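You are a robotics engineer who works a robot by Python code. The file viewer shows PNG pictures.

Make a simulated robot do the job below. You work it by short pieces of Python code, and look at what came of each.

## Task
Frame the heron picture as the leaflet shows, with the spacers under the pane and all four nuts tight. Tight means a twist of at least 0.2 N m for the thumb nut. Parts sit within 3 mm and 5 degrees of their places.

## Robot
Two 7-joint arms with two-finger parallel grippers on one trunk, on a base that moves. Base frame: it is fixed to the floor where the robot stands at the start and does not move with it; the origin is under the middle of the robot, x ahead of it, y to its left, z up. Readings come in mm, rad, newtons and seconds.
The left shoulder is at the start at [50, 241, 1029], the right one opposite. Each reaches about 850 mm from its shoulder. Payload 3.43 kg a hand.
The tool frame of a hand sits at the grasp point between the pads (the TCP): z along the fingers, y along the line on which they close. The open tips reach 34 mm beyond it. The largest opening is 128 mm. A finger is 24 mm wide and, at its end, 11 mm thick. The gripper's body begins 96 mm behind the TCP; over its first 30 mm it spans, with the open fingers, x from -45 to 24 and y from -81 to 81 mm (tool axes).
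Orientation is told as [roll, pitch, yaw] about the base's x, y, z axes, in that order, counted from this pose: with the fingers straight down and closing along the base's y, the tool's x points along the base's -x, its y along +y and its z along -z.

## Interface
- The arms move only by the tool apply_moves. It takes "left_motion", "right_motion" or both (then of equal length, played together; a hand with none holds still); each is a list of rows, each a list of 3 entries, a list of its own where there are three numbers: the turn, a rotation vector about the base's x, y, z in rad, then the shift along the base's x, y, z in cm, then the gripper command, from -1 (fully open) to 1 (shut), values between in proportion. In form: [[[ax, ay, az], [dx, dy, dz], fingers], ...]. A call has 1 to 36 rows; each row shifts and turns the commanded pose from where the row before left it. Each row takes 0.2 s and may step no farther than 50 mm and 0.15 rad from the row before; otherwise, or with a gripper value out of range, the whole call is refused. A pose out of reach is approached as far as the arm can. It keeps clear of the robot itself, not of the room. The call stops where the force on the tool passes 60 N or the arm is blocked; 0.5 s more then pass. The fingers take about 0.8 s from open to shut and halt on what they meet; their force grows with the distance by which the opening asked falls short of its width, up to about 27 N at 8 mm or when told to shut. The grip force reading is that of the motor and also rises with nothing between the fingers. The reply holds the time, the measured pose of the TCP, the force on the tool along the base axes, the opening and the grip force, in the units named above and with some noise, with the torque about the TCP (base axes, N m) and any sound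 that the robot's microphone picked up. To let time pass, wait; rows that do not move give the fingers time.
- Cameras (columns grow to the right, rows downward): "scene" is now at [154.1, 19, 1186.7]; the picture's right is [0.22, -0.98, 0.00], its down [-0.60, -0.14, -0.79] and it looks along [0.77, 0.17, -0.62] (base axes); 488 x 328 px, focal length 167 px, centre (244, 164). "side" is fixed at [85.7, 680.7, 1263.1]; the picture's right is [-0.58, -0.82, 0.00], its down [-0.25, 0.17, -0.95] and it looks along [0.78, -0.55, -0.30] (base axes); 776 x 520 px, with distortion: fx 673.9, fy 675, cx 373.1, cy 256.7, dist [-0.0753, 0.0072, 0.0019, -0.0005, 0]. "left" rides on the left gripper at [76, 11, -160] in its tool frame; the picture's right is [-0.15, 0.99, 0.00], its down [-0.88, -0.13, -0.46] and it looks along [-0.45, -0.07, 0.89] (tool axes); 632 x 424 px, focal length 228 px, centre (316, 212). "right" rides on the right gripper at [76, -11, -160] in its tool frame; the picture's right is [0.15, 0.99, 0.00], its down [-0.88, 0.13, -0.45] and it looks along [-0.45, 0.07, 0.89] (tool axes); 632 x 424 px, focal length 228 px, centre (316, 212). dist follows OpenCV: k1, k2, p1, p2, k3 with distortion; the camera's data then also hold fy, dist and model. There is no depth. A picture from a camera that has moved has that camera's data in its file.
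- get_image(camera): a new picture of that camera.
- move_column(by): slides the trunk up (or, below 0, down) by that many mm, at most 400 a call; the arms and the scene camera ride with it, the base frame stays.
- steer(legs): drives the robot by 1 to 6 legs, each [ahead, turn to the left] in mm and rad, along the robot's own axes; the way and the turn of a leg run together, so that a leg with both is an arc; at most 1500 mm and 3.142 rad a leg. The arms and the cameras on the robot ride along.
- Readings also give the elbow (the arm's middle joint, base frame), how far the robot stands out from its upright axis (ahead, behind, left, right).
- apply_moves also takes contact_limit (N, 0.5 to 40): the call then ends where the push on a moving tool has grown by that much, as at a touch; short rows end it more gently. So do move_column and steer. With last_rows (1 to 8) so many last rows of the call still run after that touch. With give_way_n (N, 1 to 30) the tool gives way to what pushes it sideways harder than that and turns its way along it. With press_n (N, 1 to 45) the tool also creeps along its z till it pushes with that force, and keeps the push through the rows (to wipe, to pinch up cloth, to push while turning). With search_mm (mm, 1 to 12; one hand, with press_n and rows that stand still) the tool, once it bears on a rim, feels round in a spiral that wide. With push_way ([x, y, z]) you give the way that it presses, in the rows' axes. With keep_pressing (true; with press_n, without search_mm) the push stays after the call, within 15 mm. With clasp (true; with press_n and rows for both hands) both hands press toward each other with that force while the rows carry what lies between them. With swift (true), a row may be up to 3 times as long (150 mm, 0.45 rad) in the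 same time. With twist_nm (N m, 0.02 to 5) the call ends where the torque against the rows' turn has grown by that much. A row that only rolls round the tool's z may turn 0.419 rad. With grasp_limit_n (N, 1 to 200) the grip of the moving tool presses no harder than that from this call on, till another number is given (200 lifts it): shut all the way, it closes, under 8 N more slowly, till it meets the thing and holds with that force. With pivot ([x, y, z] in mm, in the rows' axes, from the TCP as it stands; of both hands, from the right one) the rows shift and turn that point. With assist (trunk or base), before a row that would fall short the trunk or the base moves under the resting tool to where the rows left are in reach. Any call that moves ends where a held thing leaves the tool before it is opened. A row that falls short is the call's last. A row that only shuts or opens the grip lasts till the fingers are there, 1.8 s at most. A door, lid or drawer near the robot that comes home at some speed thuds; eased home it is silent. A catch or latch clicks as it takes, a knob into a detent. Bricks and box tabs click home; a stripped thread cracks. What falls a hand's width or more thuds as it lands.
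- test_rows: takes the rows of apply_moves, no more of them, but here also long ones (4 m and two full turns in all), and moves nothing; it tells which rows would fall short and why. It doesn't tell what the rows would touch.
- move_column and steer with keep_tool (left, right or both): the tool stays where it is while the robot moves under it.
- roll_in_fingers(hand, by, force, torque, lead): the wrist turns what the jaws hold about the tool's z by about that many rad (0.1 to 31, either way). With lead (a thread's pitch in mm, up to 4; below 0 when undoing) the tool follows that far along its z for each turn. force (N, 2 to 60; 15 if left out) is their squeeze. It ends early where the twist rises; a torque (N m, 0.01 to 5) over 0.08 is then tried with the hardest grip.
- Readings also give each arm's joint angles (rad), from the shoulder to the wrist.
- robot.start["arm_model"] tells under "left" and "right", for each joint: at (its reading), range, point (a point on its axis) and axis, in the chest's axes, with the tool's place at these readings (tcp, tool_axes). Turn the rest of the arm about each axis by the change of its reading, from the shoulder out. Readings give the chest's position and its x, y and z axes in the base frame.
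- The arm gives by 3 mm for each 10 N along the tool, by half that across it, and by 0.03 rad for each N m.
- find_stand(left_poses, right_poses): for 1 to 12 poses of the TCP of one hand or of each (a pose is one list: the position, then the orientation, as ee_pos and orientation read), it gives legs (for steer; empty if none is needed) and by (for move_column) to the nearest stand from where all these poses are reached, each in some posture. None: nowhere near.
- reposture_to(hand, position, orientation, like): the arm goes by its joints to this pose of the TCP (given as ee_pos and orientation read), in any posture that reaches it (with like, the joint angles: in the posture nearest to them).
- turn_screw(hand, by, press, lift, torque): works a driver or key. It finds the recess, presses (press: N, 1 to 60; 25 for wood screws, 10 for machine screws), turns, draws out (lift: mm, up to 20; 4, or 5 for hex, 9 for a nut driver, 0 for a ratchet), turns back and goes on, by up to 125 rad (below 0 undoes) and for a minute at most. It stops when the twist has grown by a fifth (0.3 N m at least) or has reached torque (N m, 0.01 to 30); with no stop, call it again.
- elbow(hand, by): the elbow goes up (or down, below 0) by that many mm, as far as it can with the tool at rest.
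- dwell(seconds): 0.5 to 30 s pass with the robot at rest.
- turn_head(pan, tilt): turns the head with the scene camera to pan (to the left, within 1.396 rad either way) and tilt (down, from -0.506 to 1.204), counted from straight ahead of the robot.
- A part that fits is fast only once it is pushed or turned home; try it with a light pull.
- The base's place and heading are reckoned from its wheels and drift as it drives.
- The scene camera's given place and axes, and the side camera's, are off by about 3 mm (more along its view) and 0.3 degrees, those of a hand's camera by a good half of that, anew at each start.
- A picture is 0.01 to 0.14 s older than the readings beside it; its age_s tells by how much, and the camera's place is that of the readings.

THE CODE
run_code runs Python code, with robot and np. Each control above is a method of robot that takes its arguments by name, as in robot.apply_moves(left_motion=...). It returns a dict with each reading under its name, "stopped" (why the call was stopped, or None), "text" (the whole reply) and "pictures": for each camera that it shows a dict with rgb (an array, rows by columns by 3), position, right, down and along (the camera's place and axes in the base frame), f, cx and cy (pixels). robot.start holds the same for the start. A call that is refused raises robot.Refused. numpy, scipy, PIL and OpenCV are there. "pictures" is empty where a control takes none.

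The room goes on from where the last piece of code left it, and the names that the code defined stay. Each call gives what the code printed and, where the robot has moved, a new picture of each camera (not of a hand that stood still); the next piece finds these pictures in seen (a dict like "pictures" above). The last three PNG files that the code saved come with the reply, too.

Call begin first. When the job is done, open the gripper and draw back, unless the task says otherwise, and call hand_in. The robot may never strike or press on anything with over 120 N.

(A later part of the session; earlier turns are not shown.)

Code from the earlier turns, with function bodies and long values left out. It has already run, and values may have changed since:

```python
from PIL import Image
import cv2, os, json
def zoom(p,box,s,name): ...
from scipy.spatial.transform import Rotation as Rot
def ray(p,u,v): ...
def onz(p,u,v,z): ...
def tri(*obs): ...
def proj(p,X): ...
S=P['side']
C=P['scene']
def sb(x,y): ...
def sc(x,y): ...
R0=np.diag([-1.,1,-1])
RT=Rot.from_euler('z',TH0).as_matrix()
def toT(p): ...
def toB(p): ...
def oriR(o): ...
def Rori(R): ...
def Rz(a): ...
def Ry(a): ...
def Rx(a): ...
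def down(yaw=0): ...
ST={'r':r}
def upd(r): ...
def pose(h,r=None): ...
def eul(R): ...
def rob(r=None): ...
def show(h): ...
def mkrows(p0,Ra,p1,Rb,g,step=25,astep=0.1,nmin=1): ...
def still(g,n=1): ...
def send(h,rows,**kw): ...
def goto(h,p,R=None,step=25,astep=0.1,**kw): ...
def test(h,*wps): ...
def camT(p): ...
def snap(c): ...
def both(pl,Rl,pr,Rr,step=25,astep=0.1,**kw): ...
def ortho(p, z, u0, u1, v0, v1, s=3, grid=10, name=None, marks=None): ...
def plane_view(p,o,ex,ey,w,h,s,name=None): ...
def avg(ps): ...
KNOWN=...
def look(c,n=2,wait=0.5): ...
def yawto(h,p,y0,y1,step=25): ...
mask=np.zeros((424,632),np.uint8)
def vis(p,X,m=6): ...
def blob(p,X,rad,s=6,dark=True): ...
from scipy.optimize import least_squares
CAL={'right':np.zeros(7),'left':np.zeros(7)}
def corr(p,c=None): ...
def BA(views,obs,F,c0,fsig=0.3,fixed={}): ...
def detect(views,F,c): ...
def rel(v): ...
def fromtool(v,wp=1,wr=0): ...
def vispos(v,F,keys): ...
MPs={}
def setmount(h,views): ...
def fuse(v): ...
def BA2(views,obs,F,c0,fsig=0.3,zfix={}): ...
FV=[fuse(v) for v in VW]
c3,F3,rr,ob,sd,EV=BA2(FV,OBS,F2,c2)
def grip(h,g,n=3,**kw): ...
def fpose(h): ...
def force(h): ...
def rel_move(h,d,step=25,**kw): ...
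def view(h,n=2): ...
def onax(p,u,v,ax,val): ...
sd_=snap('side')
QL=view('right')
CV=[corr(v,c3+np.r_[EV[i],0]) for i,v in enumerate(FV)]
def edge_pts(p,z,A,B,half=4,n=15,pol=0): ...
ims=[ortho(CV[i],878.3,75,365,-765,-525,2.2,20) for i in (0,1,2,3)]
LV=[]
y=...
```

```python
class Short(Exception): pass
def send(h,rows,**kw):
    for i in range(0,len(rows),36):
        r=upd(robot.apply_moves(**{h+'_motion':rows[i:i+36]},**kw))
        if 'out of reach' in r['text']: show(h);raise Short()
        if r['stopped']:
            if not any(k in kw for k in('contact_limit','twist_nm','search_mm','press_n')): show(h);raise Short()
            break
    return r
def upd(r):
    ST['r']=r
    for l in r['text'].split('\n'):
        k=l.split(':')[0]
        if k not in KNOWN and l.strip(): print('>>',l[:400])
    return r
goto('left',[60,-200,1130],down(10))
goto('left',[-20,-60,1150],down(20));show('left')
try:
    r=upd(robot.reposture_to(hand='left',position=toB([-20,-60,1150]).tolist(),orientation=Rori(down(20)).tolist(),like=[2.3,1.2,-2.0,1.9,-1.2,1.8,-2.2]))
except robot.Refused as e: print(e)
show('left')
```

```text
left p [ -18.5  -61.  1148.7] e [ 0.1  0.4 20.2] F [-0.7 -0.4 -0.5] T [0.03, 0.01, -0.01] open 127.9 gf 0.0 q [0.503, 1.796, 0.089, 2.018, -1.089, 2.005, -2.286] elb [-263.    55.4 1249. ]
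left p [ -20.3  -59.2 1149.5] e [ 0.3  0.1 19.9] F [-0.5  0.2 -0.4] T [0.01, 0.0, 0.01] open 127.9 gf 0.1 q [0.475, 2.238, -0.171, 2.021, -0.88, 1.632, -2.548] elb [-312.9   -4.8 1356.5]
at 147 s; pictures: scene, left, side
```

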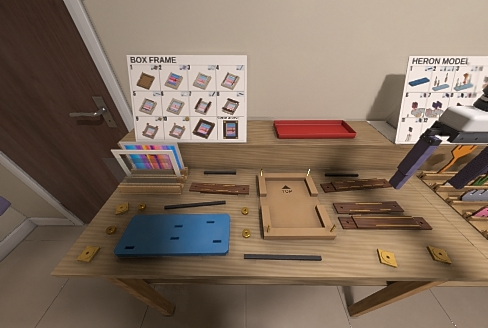

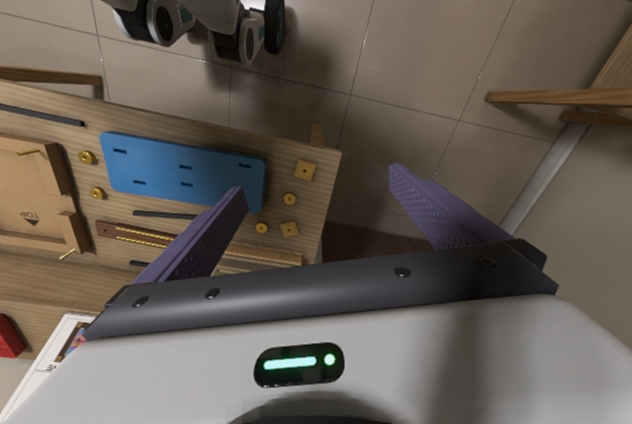

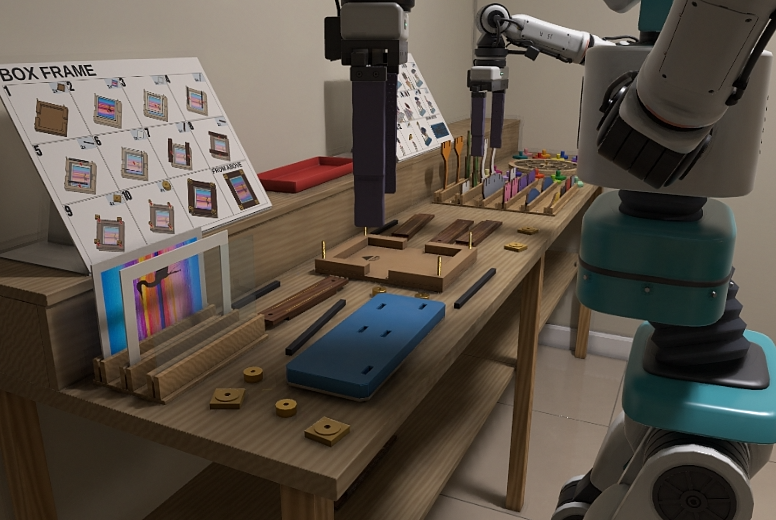

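```python
AM=robot.start['arm_model']
def fk_chest(h,q):
    m=AM[h];Rr=np.eye(3);t=np.zeros(3);pts=[]
    for i in range(7):
        a=np.array(m['axis'][i]);a=a/np.linalg.norm(a);p=np.array(m['point'][i])
        pts.append(Rr@p+t)
        Ri=Rot.from_rotvec(a*(q[i]-m['at'][i])).as_matrix()
        t=t+Rr@(p-Ri@p);Rr=Rr@Ri
    return Rr@np.array(m['tcp'])+t,Rr@np.array(m['tool_axes']).T,np.array(pts)
def chest():
    r=ST['r'];return toT(r['chest position']),RT.T@np.array(r['chest axes']).T
def fk(h,q,ch=None):
    c,A=ch or chest();p,R,pts=fk_chest(h,q);return c+A@p,A@R,c+pts@A.T
def ik(h,p,R,q0,ch=None,w=0.5):
    rg=np.array(AM[h]['range']);q0=np.clip(np.array(q0,float),rg[:,0]+.03,rg[:,1]-.03)
    def res(q):
        a,b,_=fk(h,q,ch);return np.r_[a-p,Rot.from_matrix(b@R.T).as_rotvec()*200,w*(q-q0)]
    s=least_squares(res,q0,bounds=(rg[:,0]+.02,rg[:,1]-.02));return s.x,np.linalg.norm(s.fun[:6])
with np.printoptions(precision=2):
    for h in('left','right'): print(fk(h,ST['r'][h+'_joint angles'])[0],pose(h)[0])
    for p in ([-20,-60,1150],[60,-150,1150],[60,-250,1150]):
        q,e=ik('left',np.array(p),down(20),[2.3,1.2,-2.0,1.9,-1.2,1.8,-2.2]);print(q,e,fk('left',q)[2][3])
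    q0=np.array(ST['r']['left_joint angles']);q,e=ik('left',np.array([40,-120,1150]),down(20),[2.3,1.2,-2.0,1.9,-1.2,1.8,-2.2]);print(q,e)
    for f in np.linspace(0,1,9): print(fk('left',q0+(q-q0)*f)[0],fk('left',q0+(q-q0)*f)[2][3])
```

```text
[ -20.79  -59.46 1149.71] [ -20.33  -59.23 1149.5 ]
[ 120.52 -900.75 1080.9 ] [ 120.81 -901.49 1080.  ]
[ 2.95  1.35 -2.4   1.98 -1.13  1.99 -2.2 ] 45.04509111338457 [-215.41   51.72 1253.14]
[ 2.45  1.18 -1.91  1.93 -1.09  1.91 -2.03] 0.00037402828355956953 [-154.11   31.52 1278.44]
[ 2.43  0.93 -1.89  1.98 -0.96  1.74 -1.78] 0.0008456686019758259 [-110.02   -9.77 1324.97]
[ 2.48  1.29 -1.9   1.95 -1.12  1.99 -2.08] 0.00039937008171362785
[ -20.79  -59.46 1149.71] [-314.02   -3.01 1355.1 ]
[ -32.27  -47.05 1134.01] [-334.34   19.76 1306.19]
[ -32.16  -49.32 1115.16] [-334.52   37.86 1257.97]
[ -22.33  -62.48 1100.16] [-316.91   51.   1217.89]
[  -7.    -81.61 1093.08] [-286.49   59.11 1191.9 ]
[   9.47 -101.35 1095.07] [-250.02   62.24 1183.52]
[  23.97 -116.68 1105.58] [-214.98   60.6  1193.43]
[  34.66 -123.68 1123.91] [-188.47   54.5  1219.46]
[  40. -120. 1150.] [-176.17   44.32 1257.02]
at 147 s; pictures: none, as the robot has not moved
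```

```python
goto('left',[60,-160,1170],down(20));show('left')
q,e=ik('left',np.array([70,-180,1170]),down(20),[2.4,1.1,-1.9,1.9,-1.1,1.8,-2.0]);print(q,e)
q0=np.array(ST['r']['left_joint angles'])
for f in np.linspace(0,1,6): print(fk('left',q0+(q-q0)*f)[0])
try:
    r=upd(robot.reposture_to(hand='left',position=toB([70,-180,1170]).tolist(),orientation=Rori(down(20)).tolist(),like=q.tolist()))
except robot.Refused as e: print(e)
show('left')
```

```text
left p [  61.7 -163.2 1169.9] e [-0.2 -0.1 20.1] F [0.5 1.2 0. ] T [-0.0, 0.01, -0.03] open 127.9 gf 0.0 q [-0.072, 2.34, 0.393, 1.895, -0.761, 1.545, -2.293] elb [-209.4  -27.5 1396.6]
[ 2.4  1.1 -1.9  1.9 -1.   1.9 -2. ] 0.00016840466580805234
[  60.  -162.  1169.1]
[  23.2  -81.3 1168.7]
[  18.4  -79.3 1132.7]
[  42.1 -128.  1115.9]
[  62.6 -176.1 1130.1]
[  70. -180. 1170.]
left p [  69.2 -179.6 1170.7] e [-0.1 -0.1 19.8] F [-0.6 -0.2  0. ] T [-0.02, 0.03, -0.02] open 127.9 gf 0.1 q [2.461, 1.07, -1.897, 1.876, -1.03, 1.887, -1.976] elb [-133.1   15.9 1301.4]
at 154 s; pictures: scene, left, side
```

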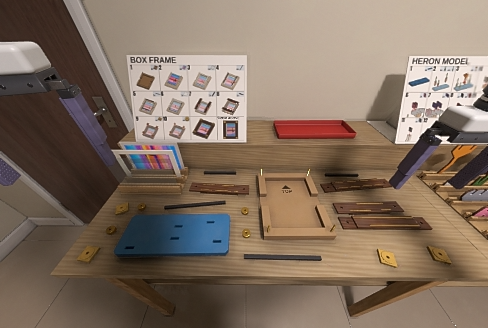

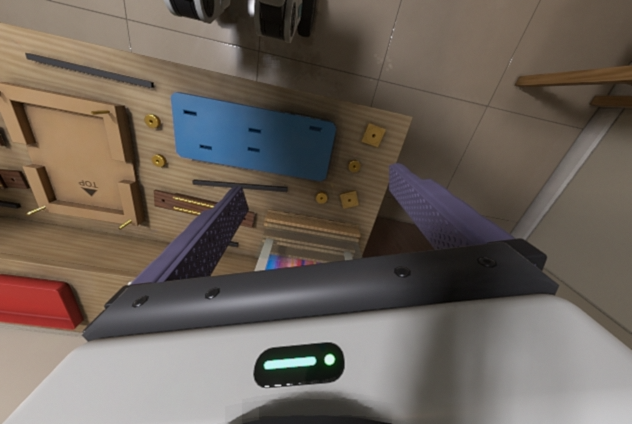

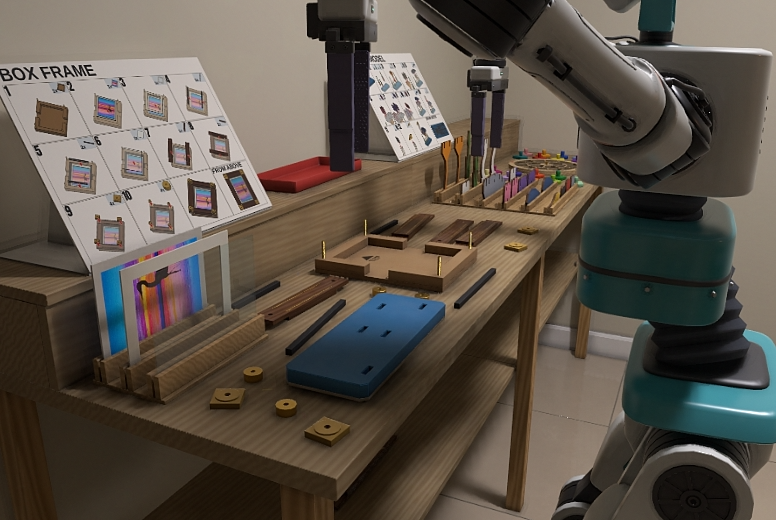

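```python
LVold=LV
goto('left',[130,-400,1100],down(0))
LV=[]
goto('left',[220,-480,990],down(0));LV.append(look('left'));y=0
for p,yy in [([190,-490,980],90),([150,-500,980],180),([170,-520,980],250),([170,-470,980],90),([200,-500,970],0)]:
    yawto('left',p,y,yy);y=yy
    LV.append(look('left'))
for p,R in [([190,-520,985],Rx(-25)@R0),([230,-520,985],Ry(-25)@R0),([180,-450,985],Rx(18)@R0),([170,-480,985],Ry(18)@R0)]:
    goto('left',p,R);LV.append(look('left'))
goto('left',[170,-420,1060],down(0));show('left')
setmount('left',LV+LVold[:3]);print(MPs)
maskR=mask
maskL=np.zeros((424,632),np.uint8)
cv2.fillPoly(maskL,[np.array([(0,424),(80,335),(110,292),(135,272),(200,208),(236,183),(250,190),(250,215),(215,272),(425,250),(386,195),(387,163),(402,161),(440,182),(505,235),(540,240),(560,285),(632,340),(632,424)])],1)
MASK={'right':maskR,'left':maskL}
def vis(p,X,m=6):
    uv=proj(p,X)[0]
    if not(m<uv[0]<632-m and m<uv[1]<424-m): return False
    if (np.array(X)-p['position'])@p['along']<=0: return False
    mk=p.get('mask',MASK[p['hand']])
    x,y=int(uv[0]),int(uv[1]);return mk[max(y-3,0):y+4,max(x-3,0):x+4].max()==0
FL=[fuse(v) for v in LV]
FF={k:F3[k] for k in('tri','N1','N2','SB1','SA1','LA1')}
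FF['SB2']=np.array([283,-309,862.7])
OL,til=detect(FL,FF,np.zeros(7))
Image.fromarray(til).save('a.png')
```

```text
left p [ 170.  -418.  1060.2] e [-0.2  0.  -0.2] F [-0.1  0.   0.5] T [-0.03, 0.01, 0.02] open 127.9 gf 0.0 q [1.953, 0.377, -1.71, 1.559, -1.215, 1.578, -1.991] elb [  29.9 -152.1 1286.7]
{'right': array([  75.2,  -11.3, -158.8]), 'left': array([  75.3,   11. , -158.9])}
at 188 s; pictures: scene, left, side, a.png
```

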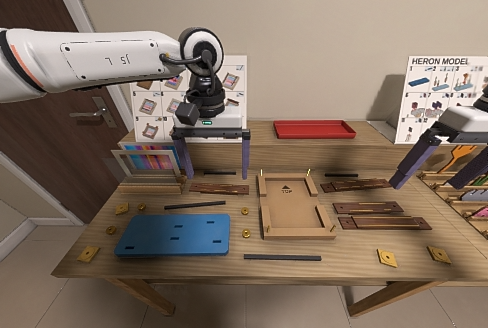

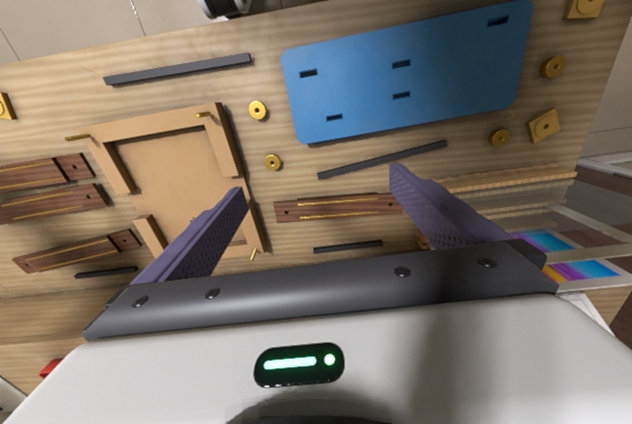

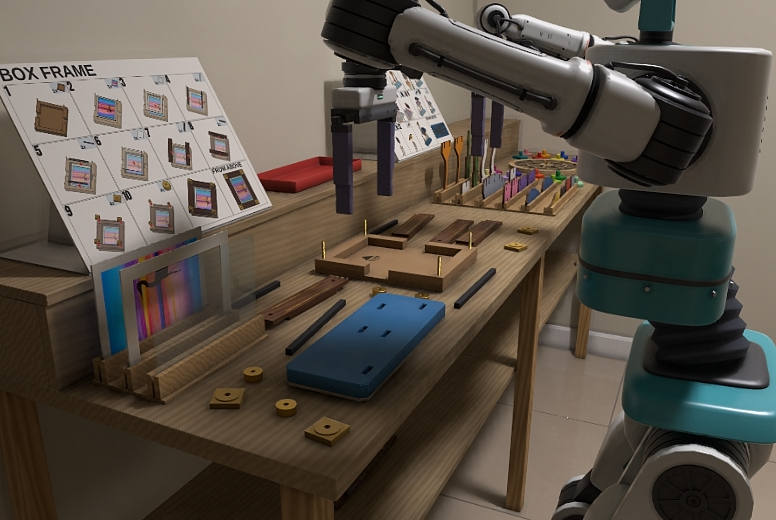

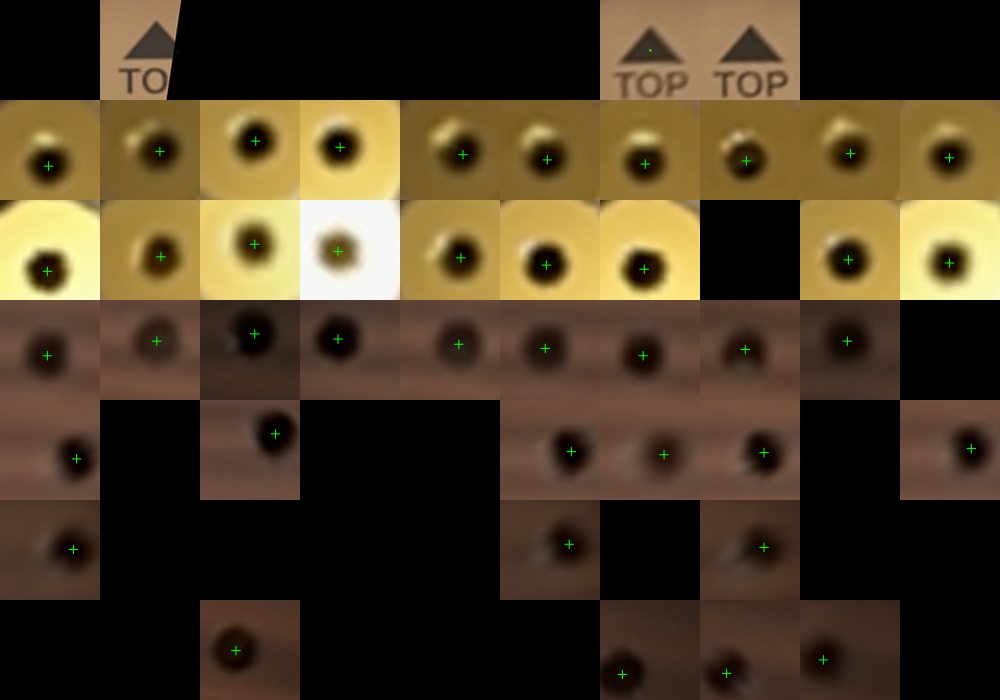

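```python
OL=[o for o in OL if not(o[0]=='tri' and o[1]==1)]
cl,F4,rr,ob,sd,EL=BA2(FL,OL,FF,np.zeros(7))
OL,til=detect(FL,F4,cl);OL=[o for o in OL if not(o[0]=='tri' and o[1]==1)]
with np.printoptions(precision=2):
  for zf in ({},{'tri':859,'N1':859,'N2':859,'SB1':862.7}):
    cl,F4,rr,ob,sd,EL=BA2(FL,OL,F4,cl,zfix=zf)
    print(cl,sd,np.sqrt((rr**2).mean()),EL.std(0))
    for k in F4: print(k,F4[k],F3.get(k))
CAL['left']=cl
goto('left',[170,-300,1120],down(0))
goto('left',[300,-160,1100],down(0));show('left')
RK1=view('left')
yawto('left',[290,-190,1100],0,90);show('left')
RK2=view('left')
zoom(RK1,(130,0,520,290),3.5,'a.png');zoom(RK2,(130,0,520,290),3.5,'b.png');
```

```text
[-0.08  1.74  2.04  1.46 -0.91  1.15  0.02] [0.29 0.6  1.11 1.57 1.11 1.75 0.3 ] 0.05439107046828293 [0.24 0.27 0.32 0.23 0.33 0.22]
tri [ 280.33 -645.53  859.95] [ 279.37 -645.11  858.95]
N1 [ 180.58 -491.75  859.87] [ 180.72 -491.59  858.67]
N2 [ 103.02 -495.32  859.74] [ 103.45 -495.46  859.24]
SB1 [ 269.82 -487.31  863.65] [ 269.41 -487.32  861.83]
SA1 [ 190.53 -813.45  863.72] [ 189.89 -812.29  862.6 ]
LA1 [ 286.77 -807.71  856.17] [ 285.31 -805.7   855.95]
SB2 [ 280.97 -306.83  863.51] None
[-0.06  1.61  1.78  1.36 -0.85  1.05  0.01] [0.28 0.52 0.89 1.53 1.1  1.73 0.3 ] 0.054377669956986986 [0.23 0.3  0.32 0.25 0.34 0.22]
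tri [ 280.8  -646.13  859.  ] [ 279.37 -645.11  858.95]
N1 [ 180.58 -491.73  859.01] [ 180.72 -491.59  858.67]
N2 [ 102.75 -495.32  858.96] [ 103.45 -495.46  859.24]
SB1 [ 270.18 -487.26  862.74] [ 269.41 -487.32  861.83]
SA1 [ 190.62 -814.65  862.86] [ 189.89 -812.29  862.6 ]
LA1 [ 287.23 -808.88  855.29] [ 285.31 -805.7   855.95]
SB2 [ 281.35 -306.09  862.64] None
left p [ 300.8 -162.1 1101. ] e [-0.2  0.4 -0.4] F [ 0.2 -0.5 -1. ] T [0.01, 0.02, 0.0] open 127.9 gf 0.1 q [1.923, 0.545, -1.759, 0.819, -1.344, 1.78, -2.883] elb [  13.7 -102.1 1270.2]
left p [ 291.6 -188.3 1098.8] e [ 0.1 -0.1 90.3] F [-0.4  0.7 -0.1] T [0.02, -0.01, -0.02] open 127.9 gf 0.0 q [1.97, 0.557, -1.834, 0.951, -1.271, 1.733, -1.197] elb [   8.3 -101.6 1279.9]
at 196 s; pictures: scene, left, side, a.png, b.png
```

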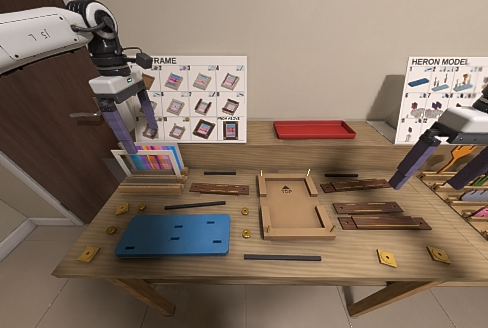

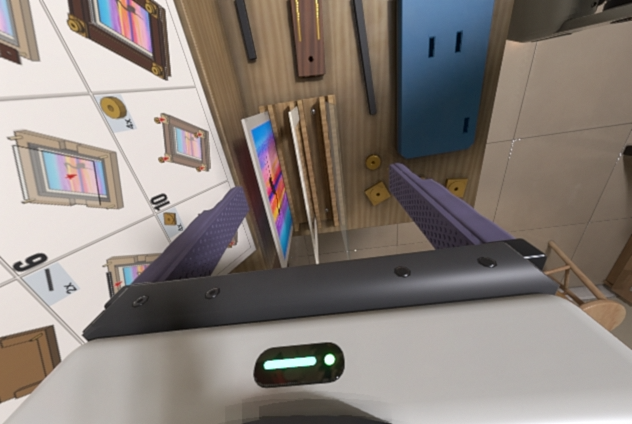

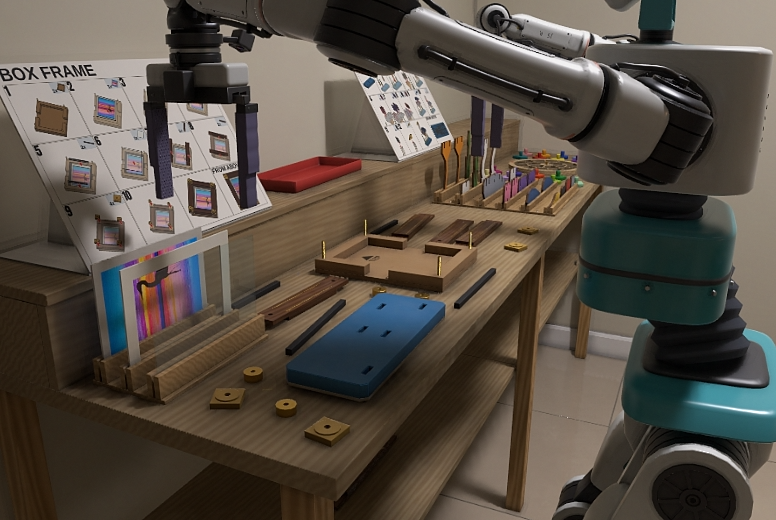

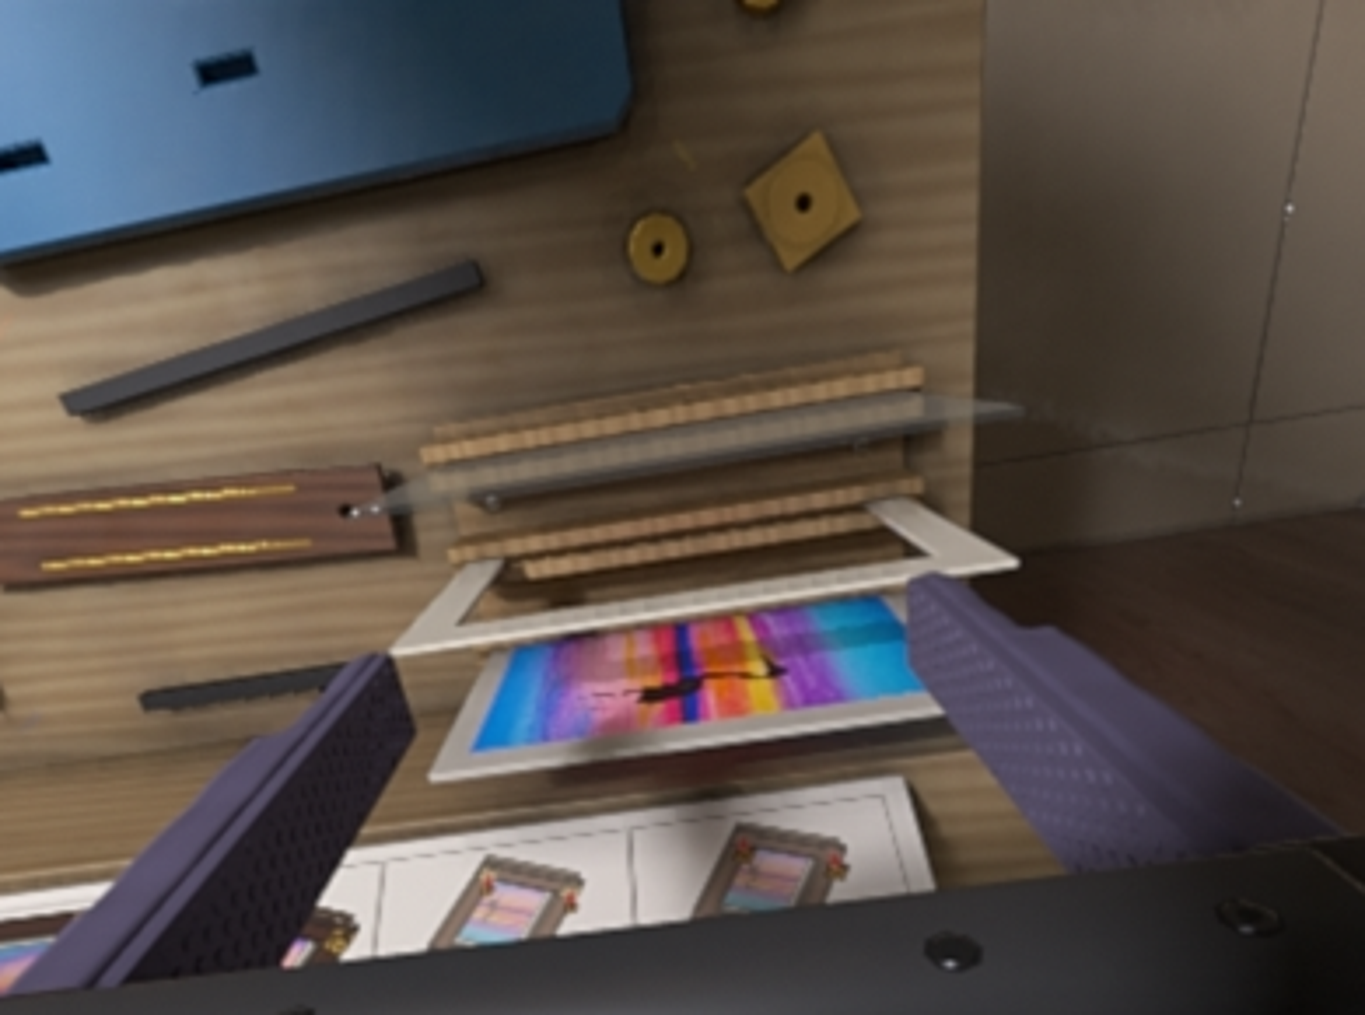

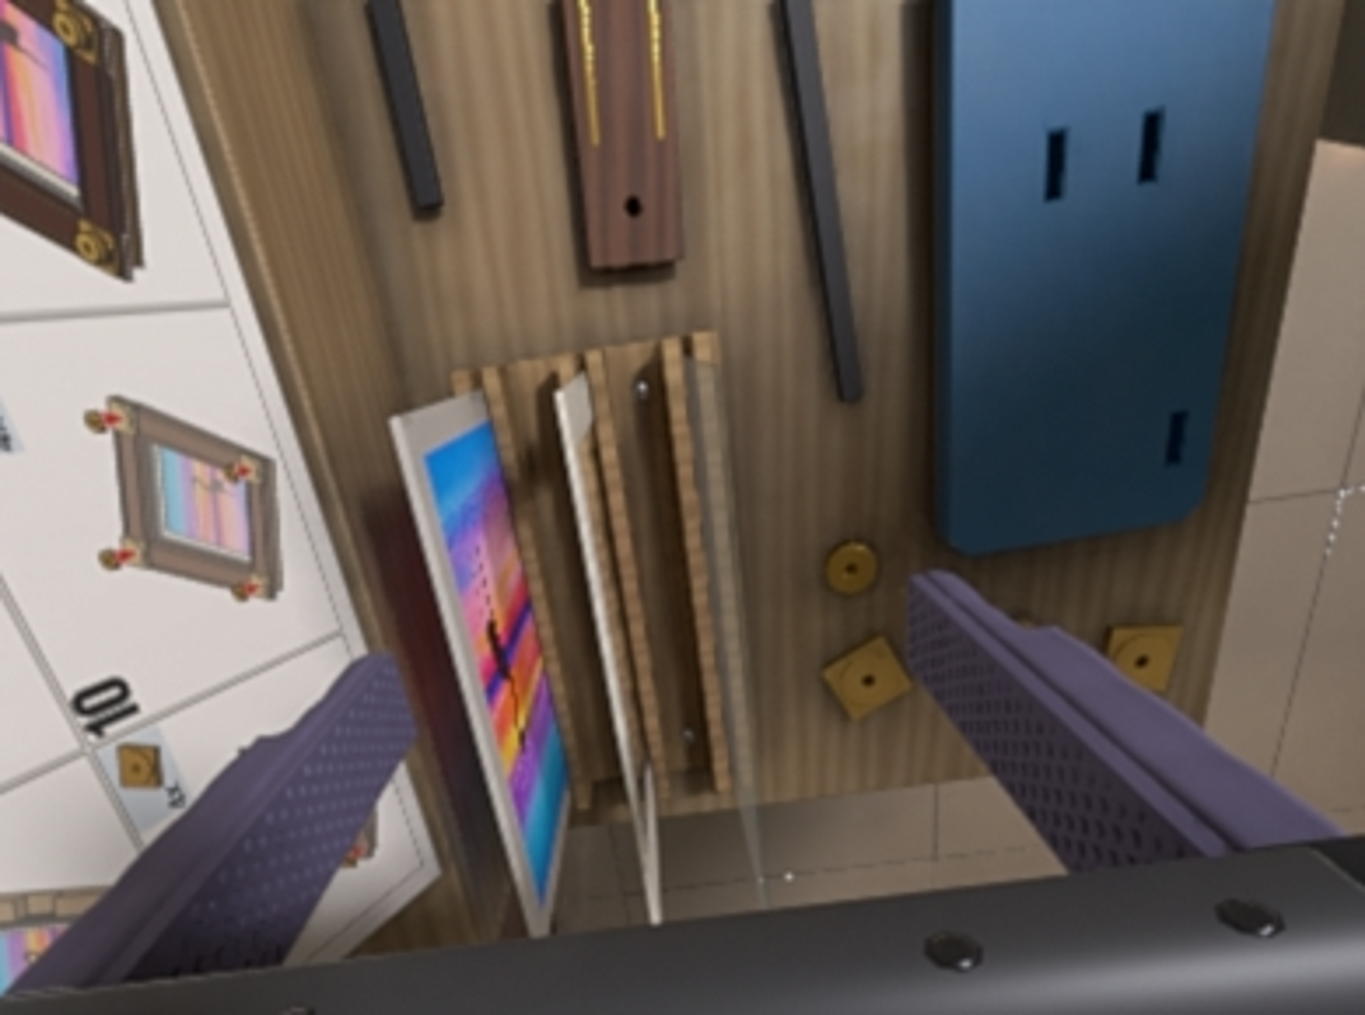

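```python
def z1(x,y):return (RK1,130+x/3.5,y/3.5)
def z2(x,y):return (RK2,130+x/3.5,y/3.5)
print('pic R',tri(z1(430,778),z2(394,417)));print('mat R',tri(z1(390,653),z2(558,393)));print('mat L',tri(z1(1018,565),z2(656,922)))
yawto('left',[230,-160,1100],90,0)
goto('left',[215,-160,1040],Ry(-35)@R0);show('left')
RK3=view('left')
goto('left',[150,-200,1080],down(0))
a=plane_view(RK3,[318,-30,1030],[0,-1,0],[0,0,-1],260,190,3)
b=plane_view(RK1,[318,-30,1030],[0,-1,0],[0,0,-1],260,190,3)
Image.fromarray(np.hstack([a,b])).save('a.png');Image.fromarray(RK3['rgb']).save('b.png')
for nm,(x,y) in {'paneR':(343,513),'paneL':(1024,410),'matR':(390,653),'matL':(1018,565),'picR':(430,778)}.items():
    print(nm,onz(*z1(x,y),1004))
```

```text
pic R (array([ 357.4, -250.9, 1008.8]), [0.65, 0.65])
mat R (array([ 308.9, -250.4, 1009.6]), [0.94, 0.94])
mat L (array([313.5, -39.4, 991.1]), [2.31, 2.31])
left p [ 214.  -161.1 1041. ] e [  0.4 -35.    0.2] F [0.6 0.1 0.4] T [0.01, -0.0, 0.0] open 127.9 gf 0.0 q [1.923, 1.271, -1.773, 2.1, -1.878, 1.232, -2.253] elb [-140.    43.2 1207.9]
paneR [ 262.5 -253.7 1004. ]
paneL [ 264.5  -44.1 1004. ]
matR [ 309.8 -253.  1004. ]
matL [ 311.5  -43.4 1004. ]
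picR [ 359.2 -253.  1004. ]
at 203 s; pictures: scene, left, side, a.png, b.png
```

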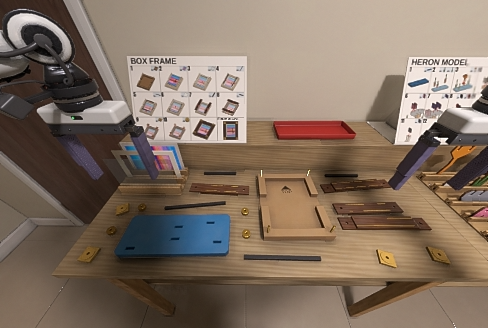

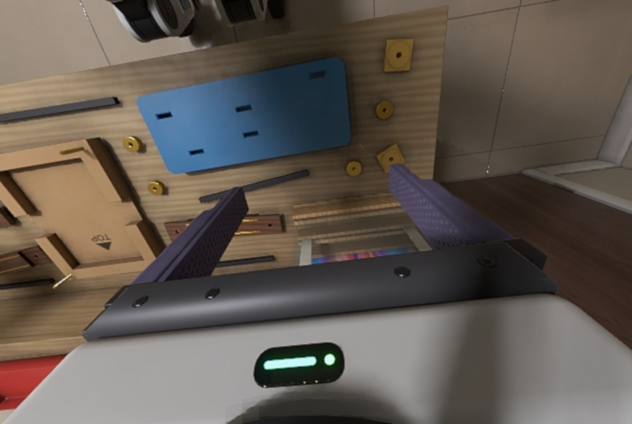

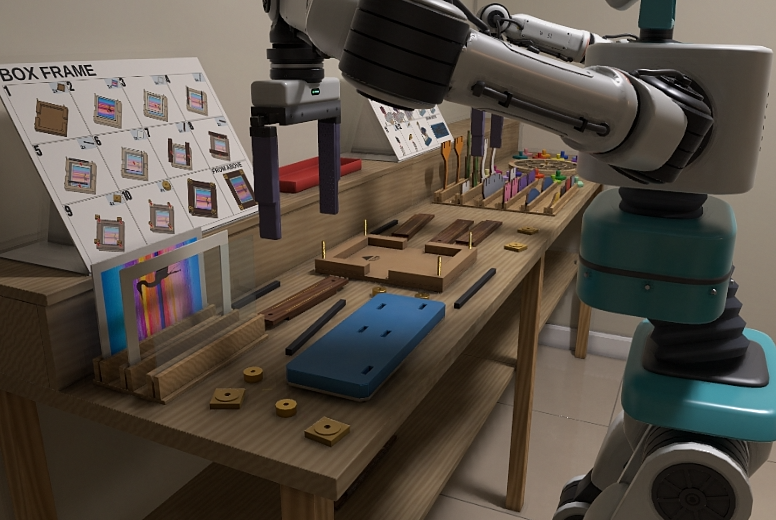

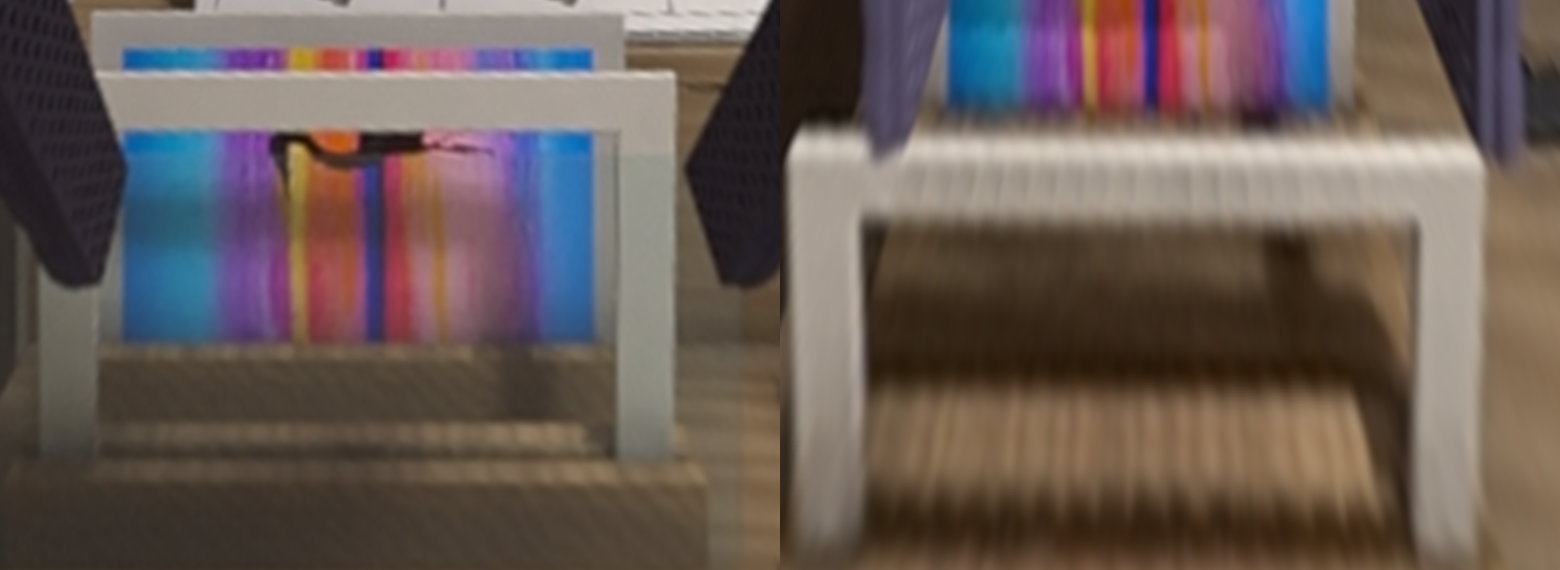

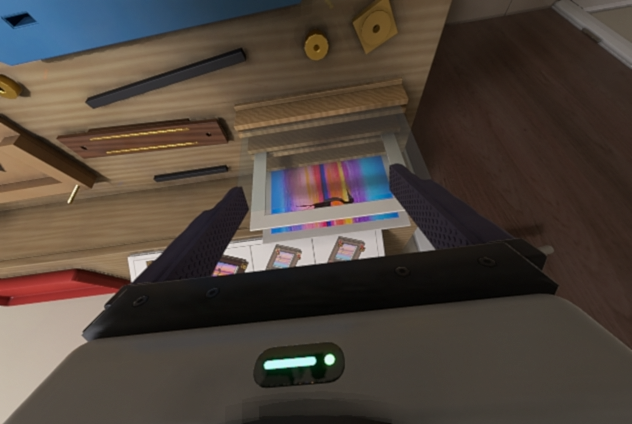

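```python
from scipy.ndimage import gaussian_filter1d
def edge3(p,X,nrm,tan,half,pol,chan=None,usemask=True):
    # find edge near 3D point X along 3D direction nrm; pol=+1: brighter toward +nrm. returns pixel, strength
    if usemask and not(vis(p,X+half*nrm,3) and vis(p,X-half*nrm,3)): return None
    ts=np.arange(-half,half+.01,0.1);g=p.setdefault('_g',p['rgb'].astype(np.float32));prof=0
    for w in(-1.5,0,1.5):
        uv=(proj(p,X+w*tan+ts[:,None]*nrm)-0.5).astype(np.float32)
        prof=prof+cv2.remap(g,uv[:,0][None],uv[:,1][None],cv2.INTER_CUBIC)[0]/3
    dd=gaussian_filter1d(prof,4,axis=0,order=1,mode='nearest')*10
    m=np.linalg.norm(dd,axis=1) if pol==0 else pol*(dd@(np.ones(3)/3 if chan is None else np.array(chan)))
    i=m.argmax()
    if i<3 or i>len(m)-4: return None
    return proj(p,X+ts[i]*nrm)[0],m[i]
def frame_edges(x):
    u0,v0,yw,z,A,B,W,N=x;Rm=Rz(yw);E=[]
    ea,eb=Rm[:,0],Rm[:,1];c=np.array([u0,v0,z])
    for s in(1,-1):
        for a in np.r_[np.linspace(30,95,7),-np.linspace(30,95,7)]:
            E.append((c+a*ea+s*B*eb,s*eb,ea,'in'));E.append((c+a*ea+s*(B+W)*eb,-s*eb,ea,'out'))
        for b in np.linspace(-70,70,13):
            E.append((c+s*A*ea+b*eb,s*ea,eb,'in'));E.append((c+s*(A+W)*ea+b*eb,-s*ea,eb,'out'))
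        for t in(1,-1):
            for b in (84,90,96): E.append((c+t*N*ea+s*b*eb,t*ea,eb,'in'))
    return E
def fit_frame(views,x0,free=(0,1,2),halfs=(3,1.5),thr=9,verbose=True,kinds=('in','out')):
    x=np.array(x0,float);free=list(free)
    for half in halfs:
        obs=[];E=frame_edges(x)
        for i,p in enumerate(views):
            for j,(X,n,t,k) in enumerate(E):
                if k not in kinds: continue
                vd=p['position']-X
                # the side face under this edge has to face the camera
                if -(vd@n)/vd[2]<0.12: continue
                e=edge3(p,X,n,t,half,1)
                if e and e[1]>thr: obs.append((i,j,ray(p,*e[0])))
        def res(y):
            xx=x.copy();xx[free]=y;E=frame_edges(xx);r=[]
            for i,j,(o,d) in obs:
                X,n,t,k=E[j];Pt=o+d*(X[2]-o[2])/d[2];r.append((Pt-X)@n)
            return np.array(r)
        s=least_squares(res,x[free],loss='cauchy',f_scale=0.3);x[free]=s.x
    if verbose:
        cov=np.linalg.pinv(s.jac.T@s.jac)*0.3**2
        print('frame',np.round(x,2).tolist(),'n',len(obs),'med',round(float(np.median(np.abs(s.fun))),2),'sd',np.round(np.sqrt(np.diag(cov)),2).tolist())
    return x
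FR=fit_frame(CV,[213,-645.5,0.45,877,102.5,77.5,24,23],free=range(8))
CL=[corr(v,cl+np.r_[EL[i],0]) for i,v in enumerate(FL)]
FRl=fit_frame(CL,FR,free=range(8))
for v in CV[:5]+CL[:3]: fit_frame([v],FR)
```

```text
frame [212.55, -645.47, 0.44, 876.57, 103.17, 78.06, 23.89, 24.18] n 411 med 0.11 sd [0.03, 0.04, 0.02, 0.09, 0.05, 0.06, 0.1, 0.05]
frame [217.56, -1087.13, 0.56, 877.01, 103.88, -361.75, 905.07, 24.2] n 292 med 0.08 sd [0.18, 0.11, 0.02, 0.19, 0.1, 0.08, 0.02, 0.08]
frame [212.66, -645.57, 0.45, 876.57, 103.17, 78.06, 23.89, 24.18] n 54 med 0.02 sd [0.06, 0.07, 0.05]
frame [212.45, -645.33, 0.4, 876.57, 103.17, 78.06, 23.89, 24.18] n 31 med 0.1 sd [0.1, 0.11, 0.06]
frame [212.46, -645.52, 0.42, 876.57, 103.17, 78.06, 23.89, 24.18] n 42 med 0.1 sd [0.08, 0.07, 0.05]
frame [212.3, -644.96, 0.54, 876.57, 103.17, 78.06, 23.89, 24.18] n 31 med 0.1 sd [0.08, 0.12, 0.07]
frame [212.42, -645.21, 0.43, 876.57, 103.17, 78.06, 23.89, 24.18] n 37 med 0.1 sd [0.09, 0.08, 0.06]
frame [212.53, -647.78, 0.57, 876.57, 103.17, 78.06, 23.89, 24.18] n 48 med 0.12 sd [0.09, 0.1, 0.07]
frame [217.13, -758.55, 1.29, 876.57, 103.17, 78.06, 23.89, 24.18] n 12 med 0.3 sd [0.64, 0.01, 0.24]
frame [212.31, -645.72, 0.52, 876.57, 103.17, 78.06, 23.89, 24.18] n 33 med 0.18 sd [0.16, 0.1, 0.09]
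at 203 s; pictures: none, as the robot has not moved
```

```python
FR=np.array([212.55,-645.47,0.44,876.6,103.1,78.05,24,24.1])
def Rlay(th,opt='A',yw=0):
    z=np.array([0,np.cos(np.radians(th)),-np.sin(np.radians(th))]);x=np.array([1.,0,0])*(1 if opt=='A' else -1)
    return Rz(yw)@np.c_[x,np.cross(z,x),z]
def chs(u,v,ph,z): return np.array([u,v,z]),Rz(ph)
with np.printoptions(precision=2):
  for (u,v,ph) in [(-215,-450,0),(-215,-450,25),(-215,-450,45),(-215,-400,40),(-215,-380,35)]:
    ch=chs(u,v,ph,1215);print('stand',u,v,ph)
    for opt,yw,q7 in(('A',-90,-0.6),('B',90,2.4)):
        q,e=ik('right',np.array([358,-149,1075]),down(yw),[1.9,.3,-1.8,1.0,-1.3,1.6,q7],ch);print(' pick',opt,q,round(e,1))
        for th in(45,17):
            R=Rlay(th,opt);p=np.array([212,-569,860])-173*R[:,2]
            q2,e=ik('right',p,R,q,ch);print('   lay',th,q2,round(e,1),fk('right',q2,ch)[2][3])
```

```text
stand -215 -450 0
 pick A [ 1.73 -0.38 -1.57  0.71 -1.46  1.21 -0.47] 116.6
   lay 45 [ 1.53  1.27 -1.73  1.77 -0.84  1.08  0.23] 0.0 [ -55.87 -981.92 1207.31]
   lay 17 [ 0.98  1.15 -1.52  1.24 -0.28  1.33 -0.5 ] 0.0 [ -44.97 -966.5  1135.67]
 pick B [ 1.73 -0.38 -1.57  0.71 -1.46  1.21  2.67] 116.6
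   lay 45 [ 2.11  1.1  -2.55  1.71 -0.39  0.95  2.98] 13.2 [ -28.16 -962.83 1278.08]
   lay 17 [ 0.98  1.15 -1.52  1.24 -0.28  1.33  2.64] 0.0 [ -44.91 -966.46 1135.61]
stand -215 -450 25
 pick A [ 1.74 -0.36 -1.66  0.13 -1.41  1.58 -0.64] 33.1
   lay 45 [ 1.55  2.06 -1.78  2.03 -0.87  1.13  0.15] 0.0 [ -64.43 -958.07 1212.82]
   lay 17 [ 1.48  1.78 -2.36  1.46 -0.01  1.33 -0.84] 0.0 [  13.99 -946.99 1205.53]
 pick B [ 1.74 -0.36 -1.65  0.13 -1.42  1.58  2.5 ] 33.1
   lay 45 [ 0.84  2.06 -1.36  2.03 -0.51  0.92  2.98] 0.0 [ -31.77 -943.07 1303.4 ]
   lay 17 [ 1.48  1.78 -2.36  1.46 -0.01  1.33  2.3 ] 0.0 [  14.14 -946.95 1205.57]
stand -215 -450 45
 pick A [ 1.84  0.29 -1.83  0.79 -1.26  1.62 -0.31] 0.0
   lay 45 [ 1.07  2.55 -1.83  2.02 -0.44  1.04 -0.42] 0.0 [ -29.11 -873.78 1328.24]
   lay 17 [ 1.02  1.93 -2.55  1.39  0.44  1.57 -1.34] 0.0 [ 134.58 -858.14 1251.71]
 pick B [ 1.84  0.29 -1.84  0.79 -1.26  1.62  2.83] 0.0
   lay 45 [ 1.07  2.55 -1.83  2.02 -0.44  1.04  2.73] 0.0 [ -29.2  -873.87 1328.  ]
   lay 17 [ 1.02  1.92 -2.55  1.39  0.45  1.57  1.8 ] 0.0 [ 134.69 -858.08 1251.68]
stand -215 -400 40
 pick A [ 1.86  0.33 -1.83  0.94 -1.26  1.6  -0.3 ] 0.0
   lay 45 [ 1.67  2.55 -1.78  1.89 -0.91  1.45 -0.04] 0.0 [ -86.41 -855.11 1186.36]
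   lay 17 [ 0.99  1.8  -2.55  1.2   0.48  1.7  -1.31] 0.0 [ 128.31 -823.96 1234.33]
 pick B [ 1.86  0.33 -1.84  0.94 -1.25  1.6   2.84] 0.0
   lay 45 [ 1.47  2.51 -1.79  1.89 -0.76  1.32  2.98] 0.0 [ -76.36 -857.82 1234.29]
   lay 17 [ 0.99  1.8  -2.55  1.2   0.48  1.7   1.83] 0.0 [ 128.41 -823.91 1234.28]
stand -215 -380 35
 pick A [ 1.85  0.24 -1.81  0.88 -1.25  1.61 -0.35] 0.0
   lay 45 [ 1.67  2.41 -1.79  1.84 -0.89  1.45 -0.05] 0.0 [ -86.1  -854.3  1188.71]
   lay 17 [ 1.3   1.84 -2.55  1.14  0.24  1.66 -1.11] 0.0 [  75.95 -838.73 1218.76]
 pick B [ 1.85  0.24 -1.82  0.88 -1.25  1.61  2.79] 0.0
   lay 45 [ 1.47  2.38 -1.77  1.84 -0.76  1.33  2.98] 0.0 [ -76.82 -856.3  1232.7 ]
   lay 17 [ 1.3   1.84 -2.55  1.14  0.24  1.66  2.03] 0.0 [  76.22 -838.63 1218.79]
at 203 s; pictures: none, as the robot has not moved
```

```python
def fit_frame(views,x0,free=(0,1,2),halfs=(3,1.5),thr=9,verbose=True,kinds=('in','out'),extra=None):
    x=np.array(x0,float);free=list(free)
    for half in halfs:
        obs=[];E=frame_edges(x)
        for i,p in enumerate(views):
            for j,(X,n,t,k) in enumerate(E):
                if k not in kinds: continue
                vd=p['position']-X
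                if -(vd@n)/vd[2]<0.12: continue
                if extra and not extra(p,X): continue
                e=edge3(p,X,n,t,half,1)
                if e and e[1]>thr: obs.append((i,j,ray(p,*e[0])))
        xs=x[free].copy()
        def res(y):
            xx=x.copy();xx[free]=xs+y;E=frame_edges(xx);r=[]
            for i,j,(o,d) in obs:
                X,n,t,k=E[j];Pt=o+d*(X[2]-o[2])/d[2];r.append((Pt-X)@n)
            return np.r_[r,y*0.03]
        s=least_squares(res,np.zeros(len(free)),loss='soft_l1',f_scale=0.3,bounds=(-half*1.5,half*1.5))
        s=least_squares(res,s.x,loss='cauchy',f_scale=0.3,bounds=(-half*1.5,half*1.5));x[free]=xs+s.x
    if verbose:
        cov=np.linalg.pinv(s.jac.T@s.jac)*0.3**2
        print('frame',np.round(x[free],2).tolist(),'n',len(obs),'med',round(float(np.median(np.abs(s.fun))),2),'sd',np.round(np.sqrt(np.diag(cov)),2).tolist())
    return x
fit_frame(CL,FR,free=range(8))
for v in CL: fit_frame([v],FR)
both([50,-250,1120],down(0),[110,-650,1100],down(-45))
grip('right',0.5)
r=upd(robot.move_column(by=35))
a=rob();d=np.array([-215,-440])-a[:2];hd=np.degrees(np.arctan2(d[1],d[0]))
r=upd(robot.steer(legs=[[0,float(np.radians(hd-a[2]))],[float(np.linalg.norm(d)),0],[0,float(np.radians(45-hd))]]))
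print(rob());show('left');show('right')
```

```text
frame [213.24, -646.53, 0.56, 877.04, 103.87, 78.84, 23.87, 24.18] n 295 med 0.09 sd [0.07, 4.08, 0.02, 0.19, 0.1, 4.08, 8.17, 0.07]
frame [212.46, -646.11, 0.57] n 49 med 0.14 sd [0.09, 0.09, 0.07]
frame [214.73, -645.42, 1.33] n 14 med 0.22 sd [0.35, 10.0, 0.22]
frame [212.28, -645.82, 0.51] n 34 med 0.21 sd [0.17, 0.1, 0.09]
frame [213.47, -646.03, 0.55] n 26 med 0.05 sd [0.15, 0.08, 0.07]
frame [214.75, -645.42, 1.32] n 12 med 0.13 sd [0.36, 10.0, 0.23]
frame [214.42, -646.08, 0.52] n 34 med 0.11 sd [0.15, 0.1, 0.09]
frame [214.11, -646.24, 0.69] n 38 med 0.16 sd [0.1, 0.11, 0.08]
frame [214.13, -647.46, 0.62] n 39 med 0.19 sd [0.17, 0.09, 0.08]
frame [214.54, -646.83, -0.15] n 18 med 0.11 sd [0.25, 0.13, 0.1]
frame [212.52, -646.14, 0.55] n 31 med 0.11 sd [0.09, 0.17, 0.1]
[-210.8 -431.4   45.6]
left p [-141.3  -24.5 1154.5] e [ 0.  -0.1 45.2] F [-0.2  0.1  0. ] T [-0.0, -0.02, -0.02] open 127.9 gf 0.1 q [2.176, 1.004, -1.639, 2.082, -1.066, 1.792, -2.021] elb [-424.2   53.4 1317.4]
right p [ 184.5 -259.6 1137.4] e [0.1 0.2 0.1] F [ 1.  -0.4 -0.6] T [0.01, 0.0, -0.01] open 32.4 gf 0.0 q [2.164, 0.698, -1.777, 1.869, -1.086, 1.616, -1.215] elb [ 272.3 -548.7 1349.5]
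at 213 s; pictures: scene, right, left, side
```

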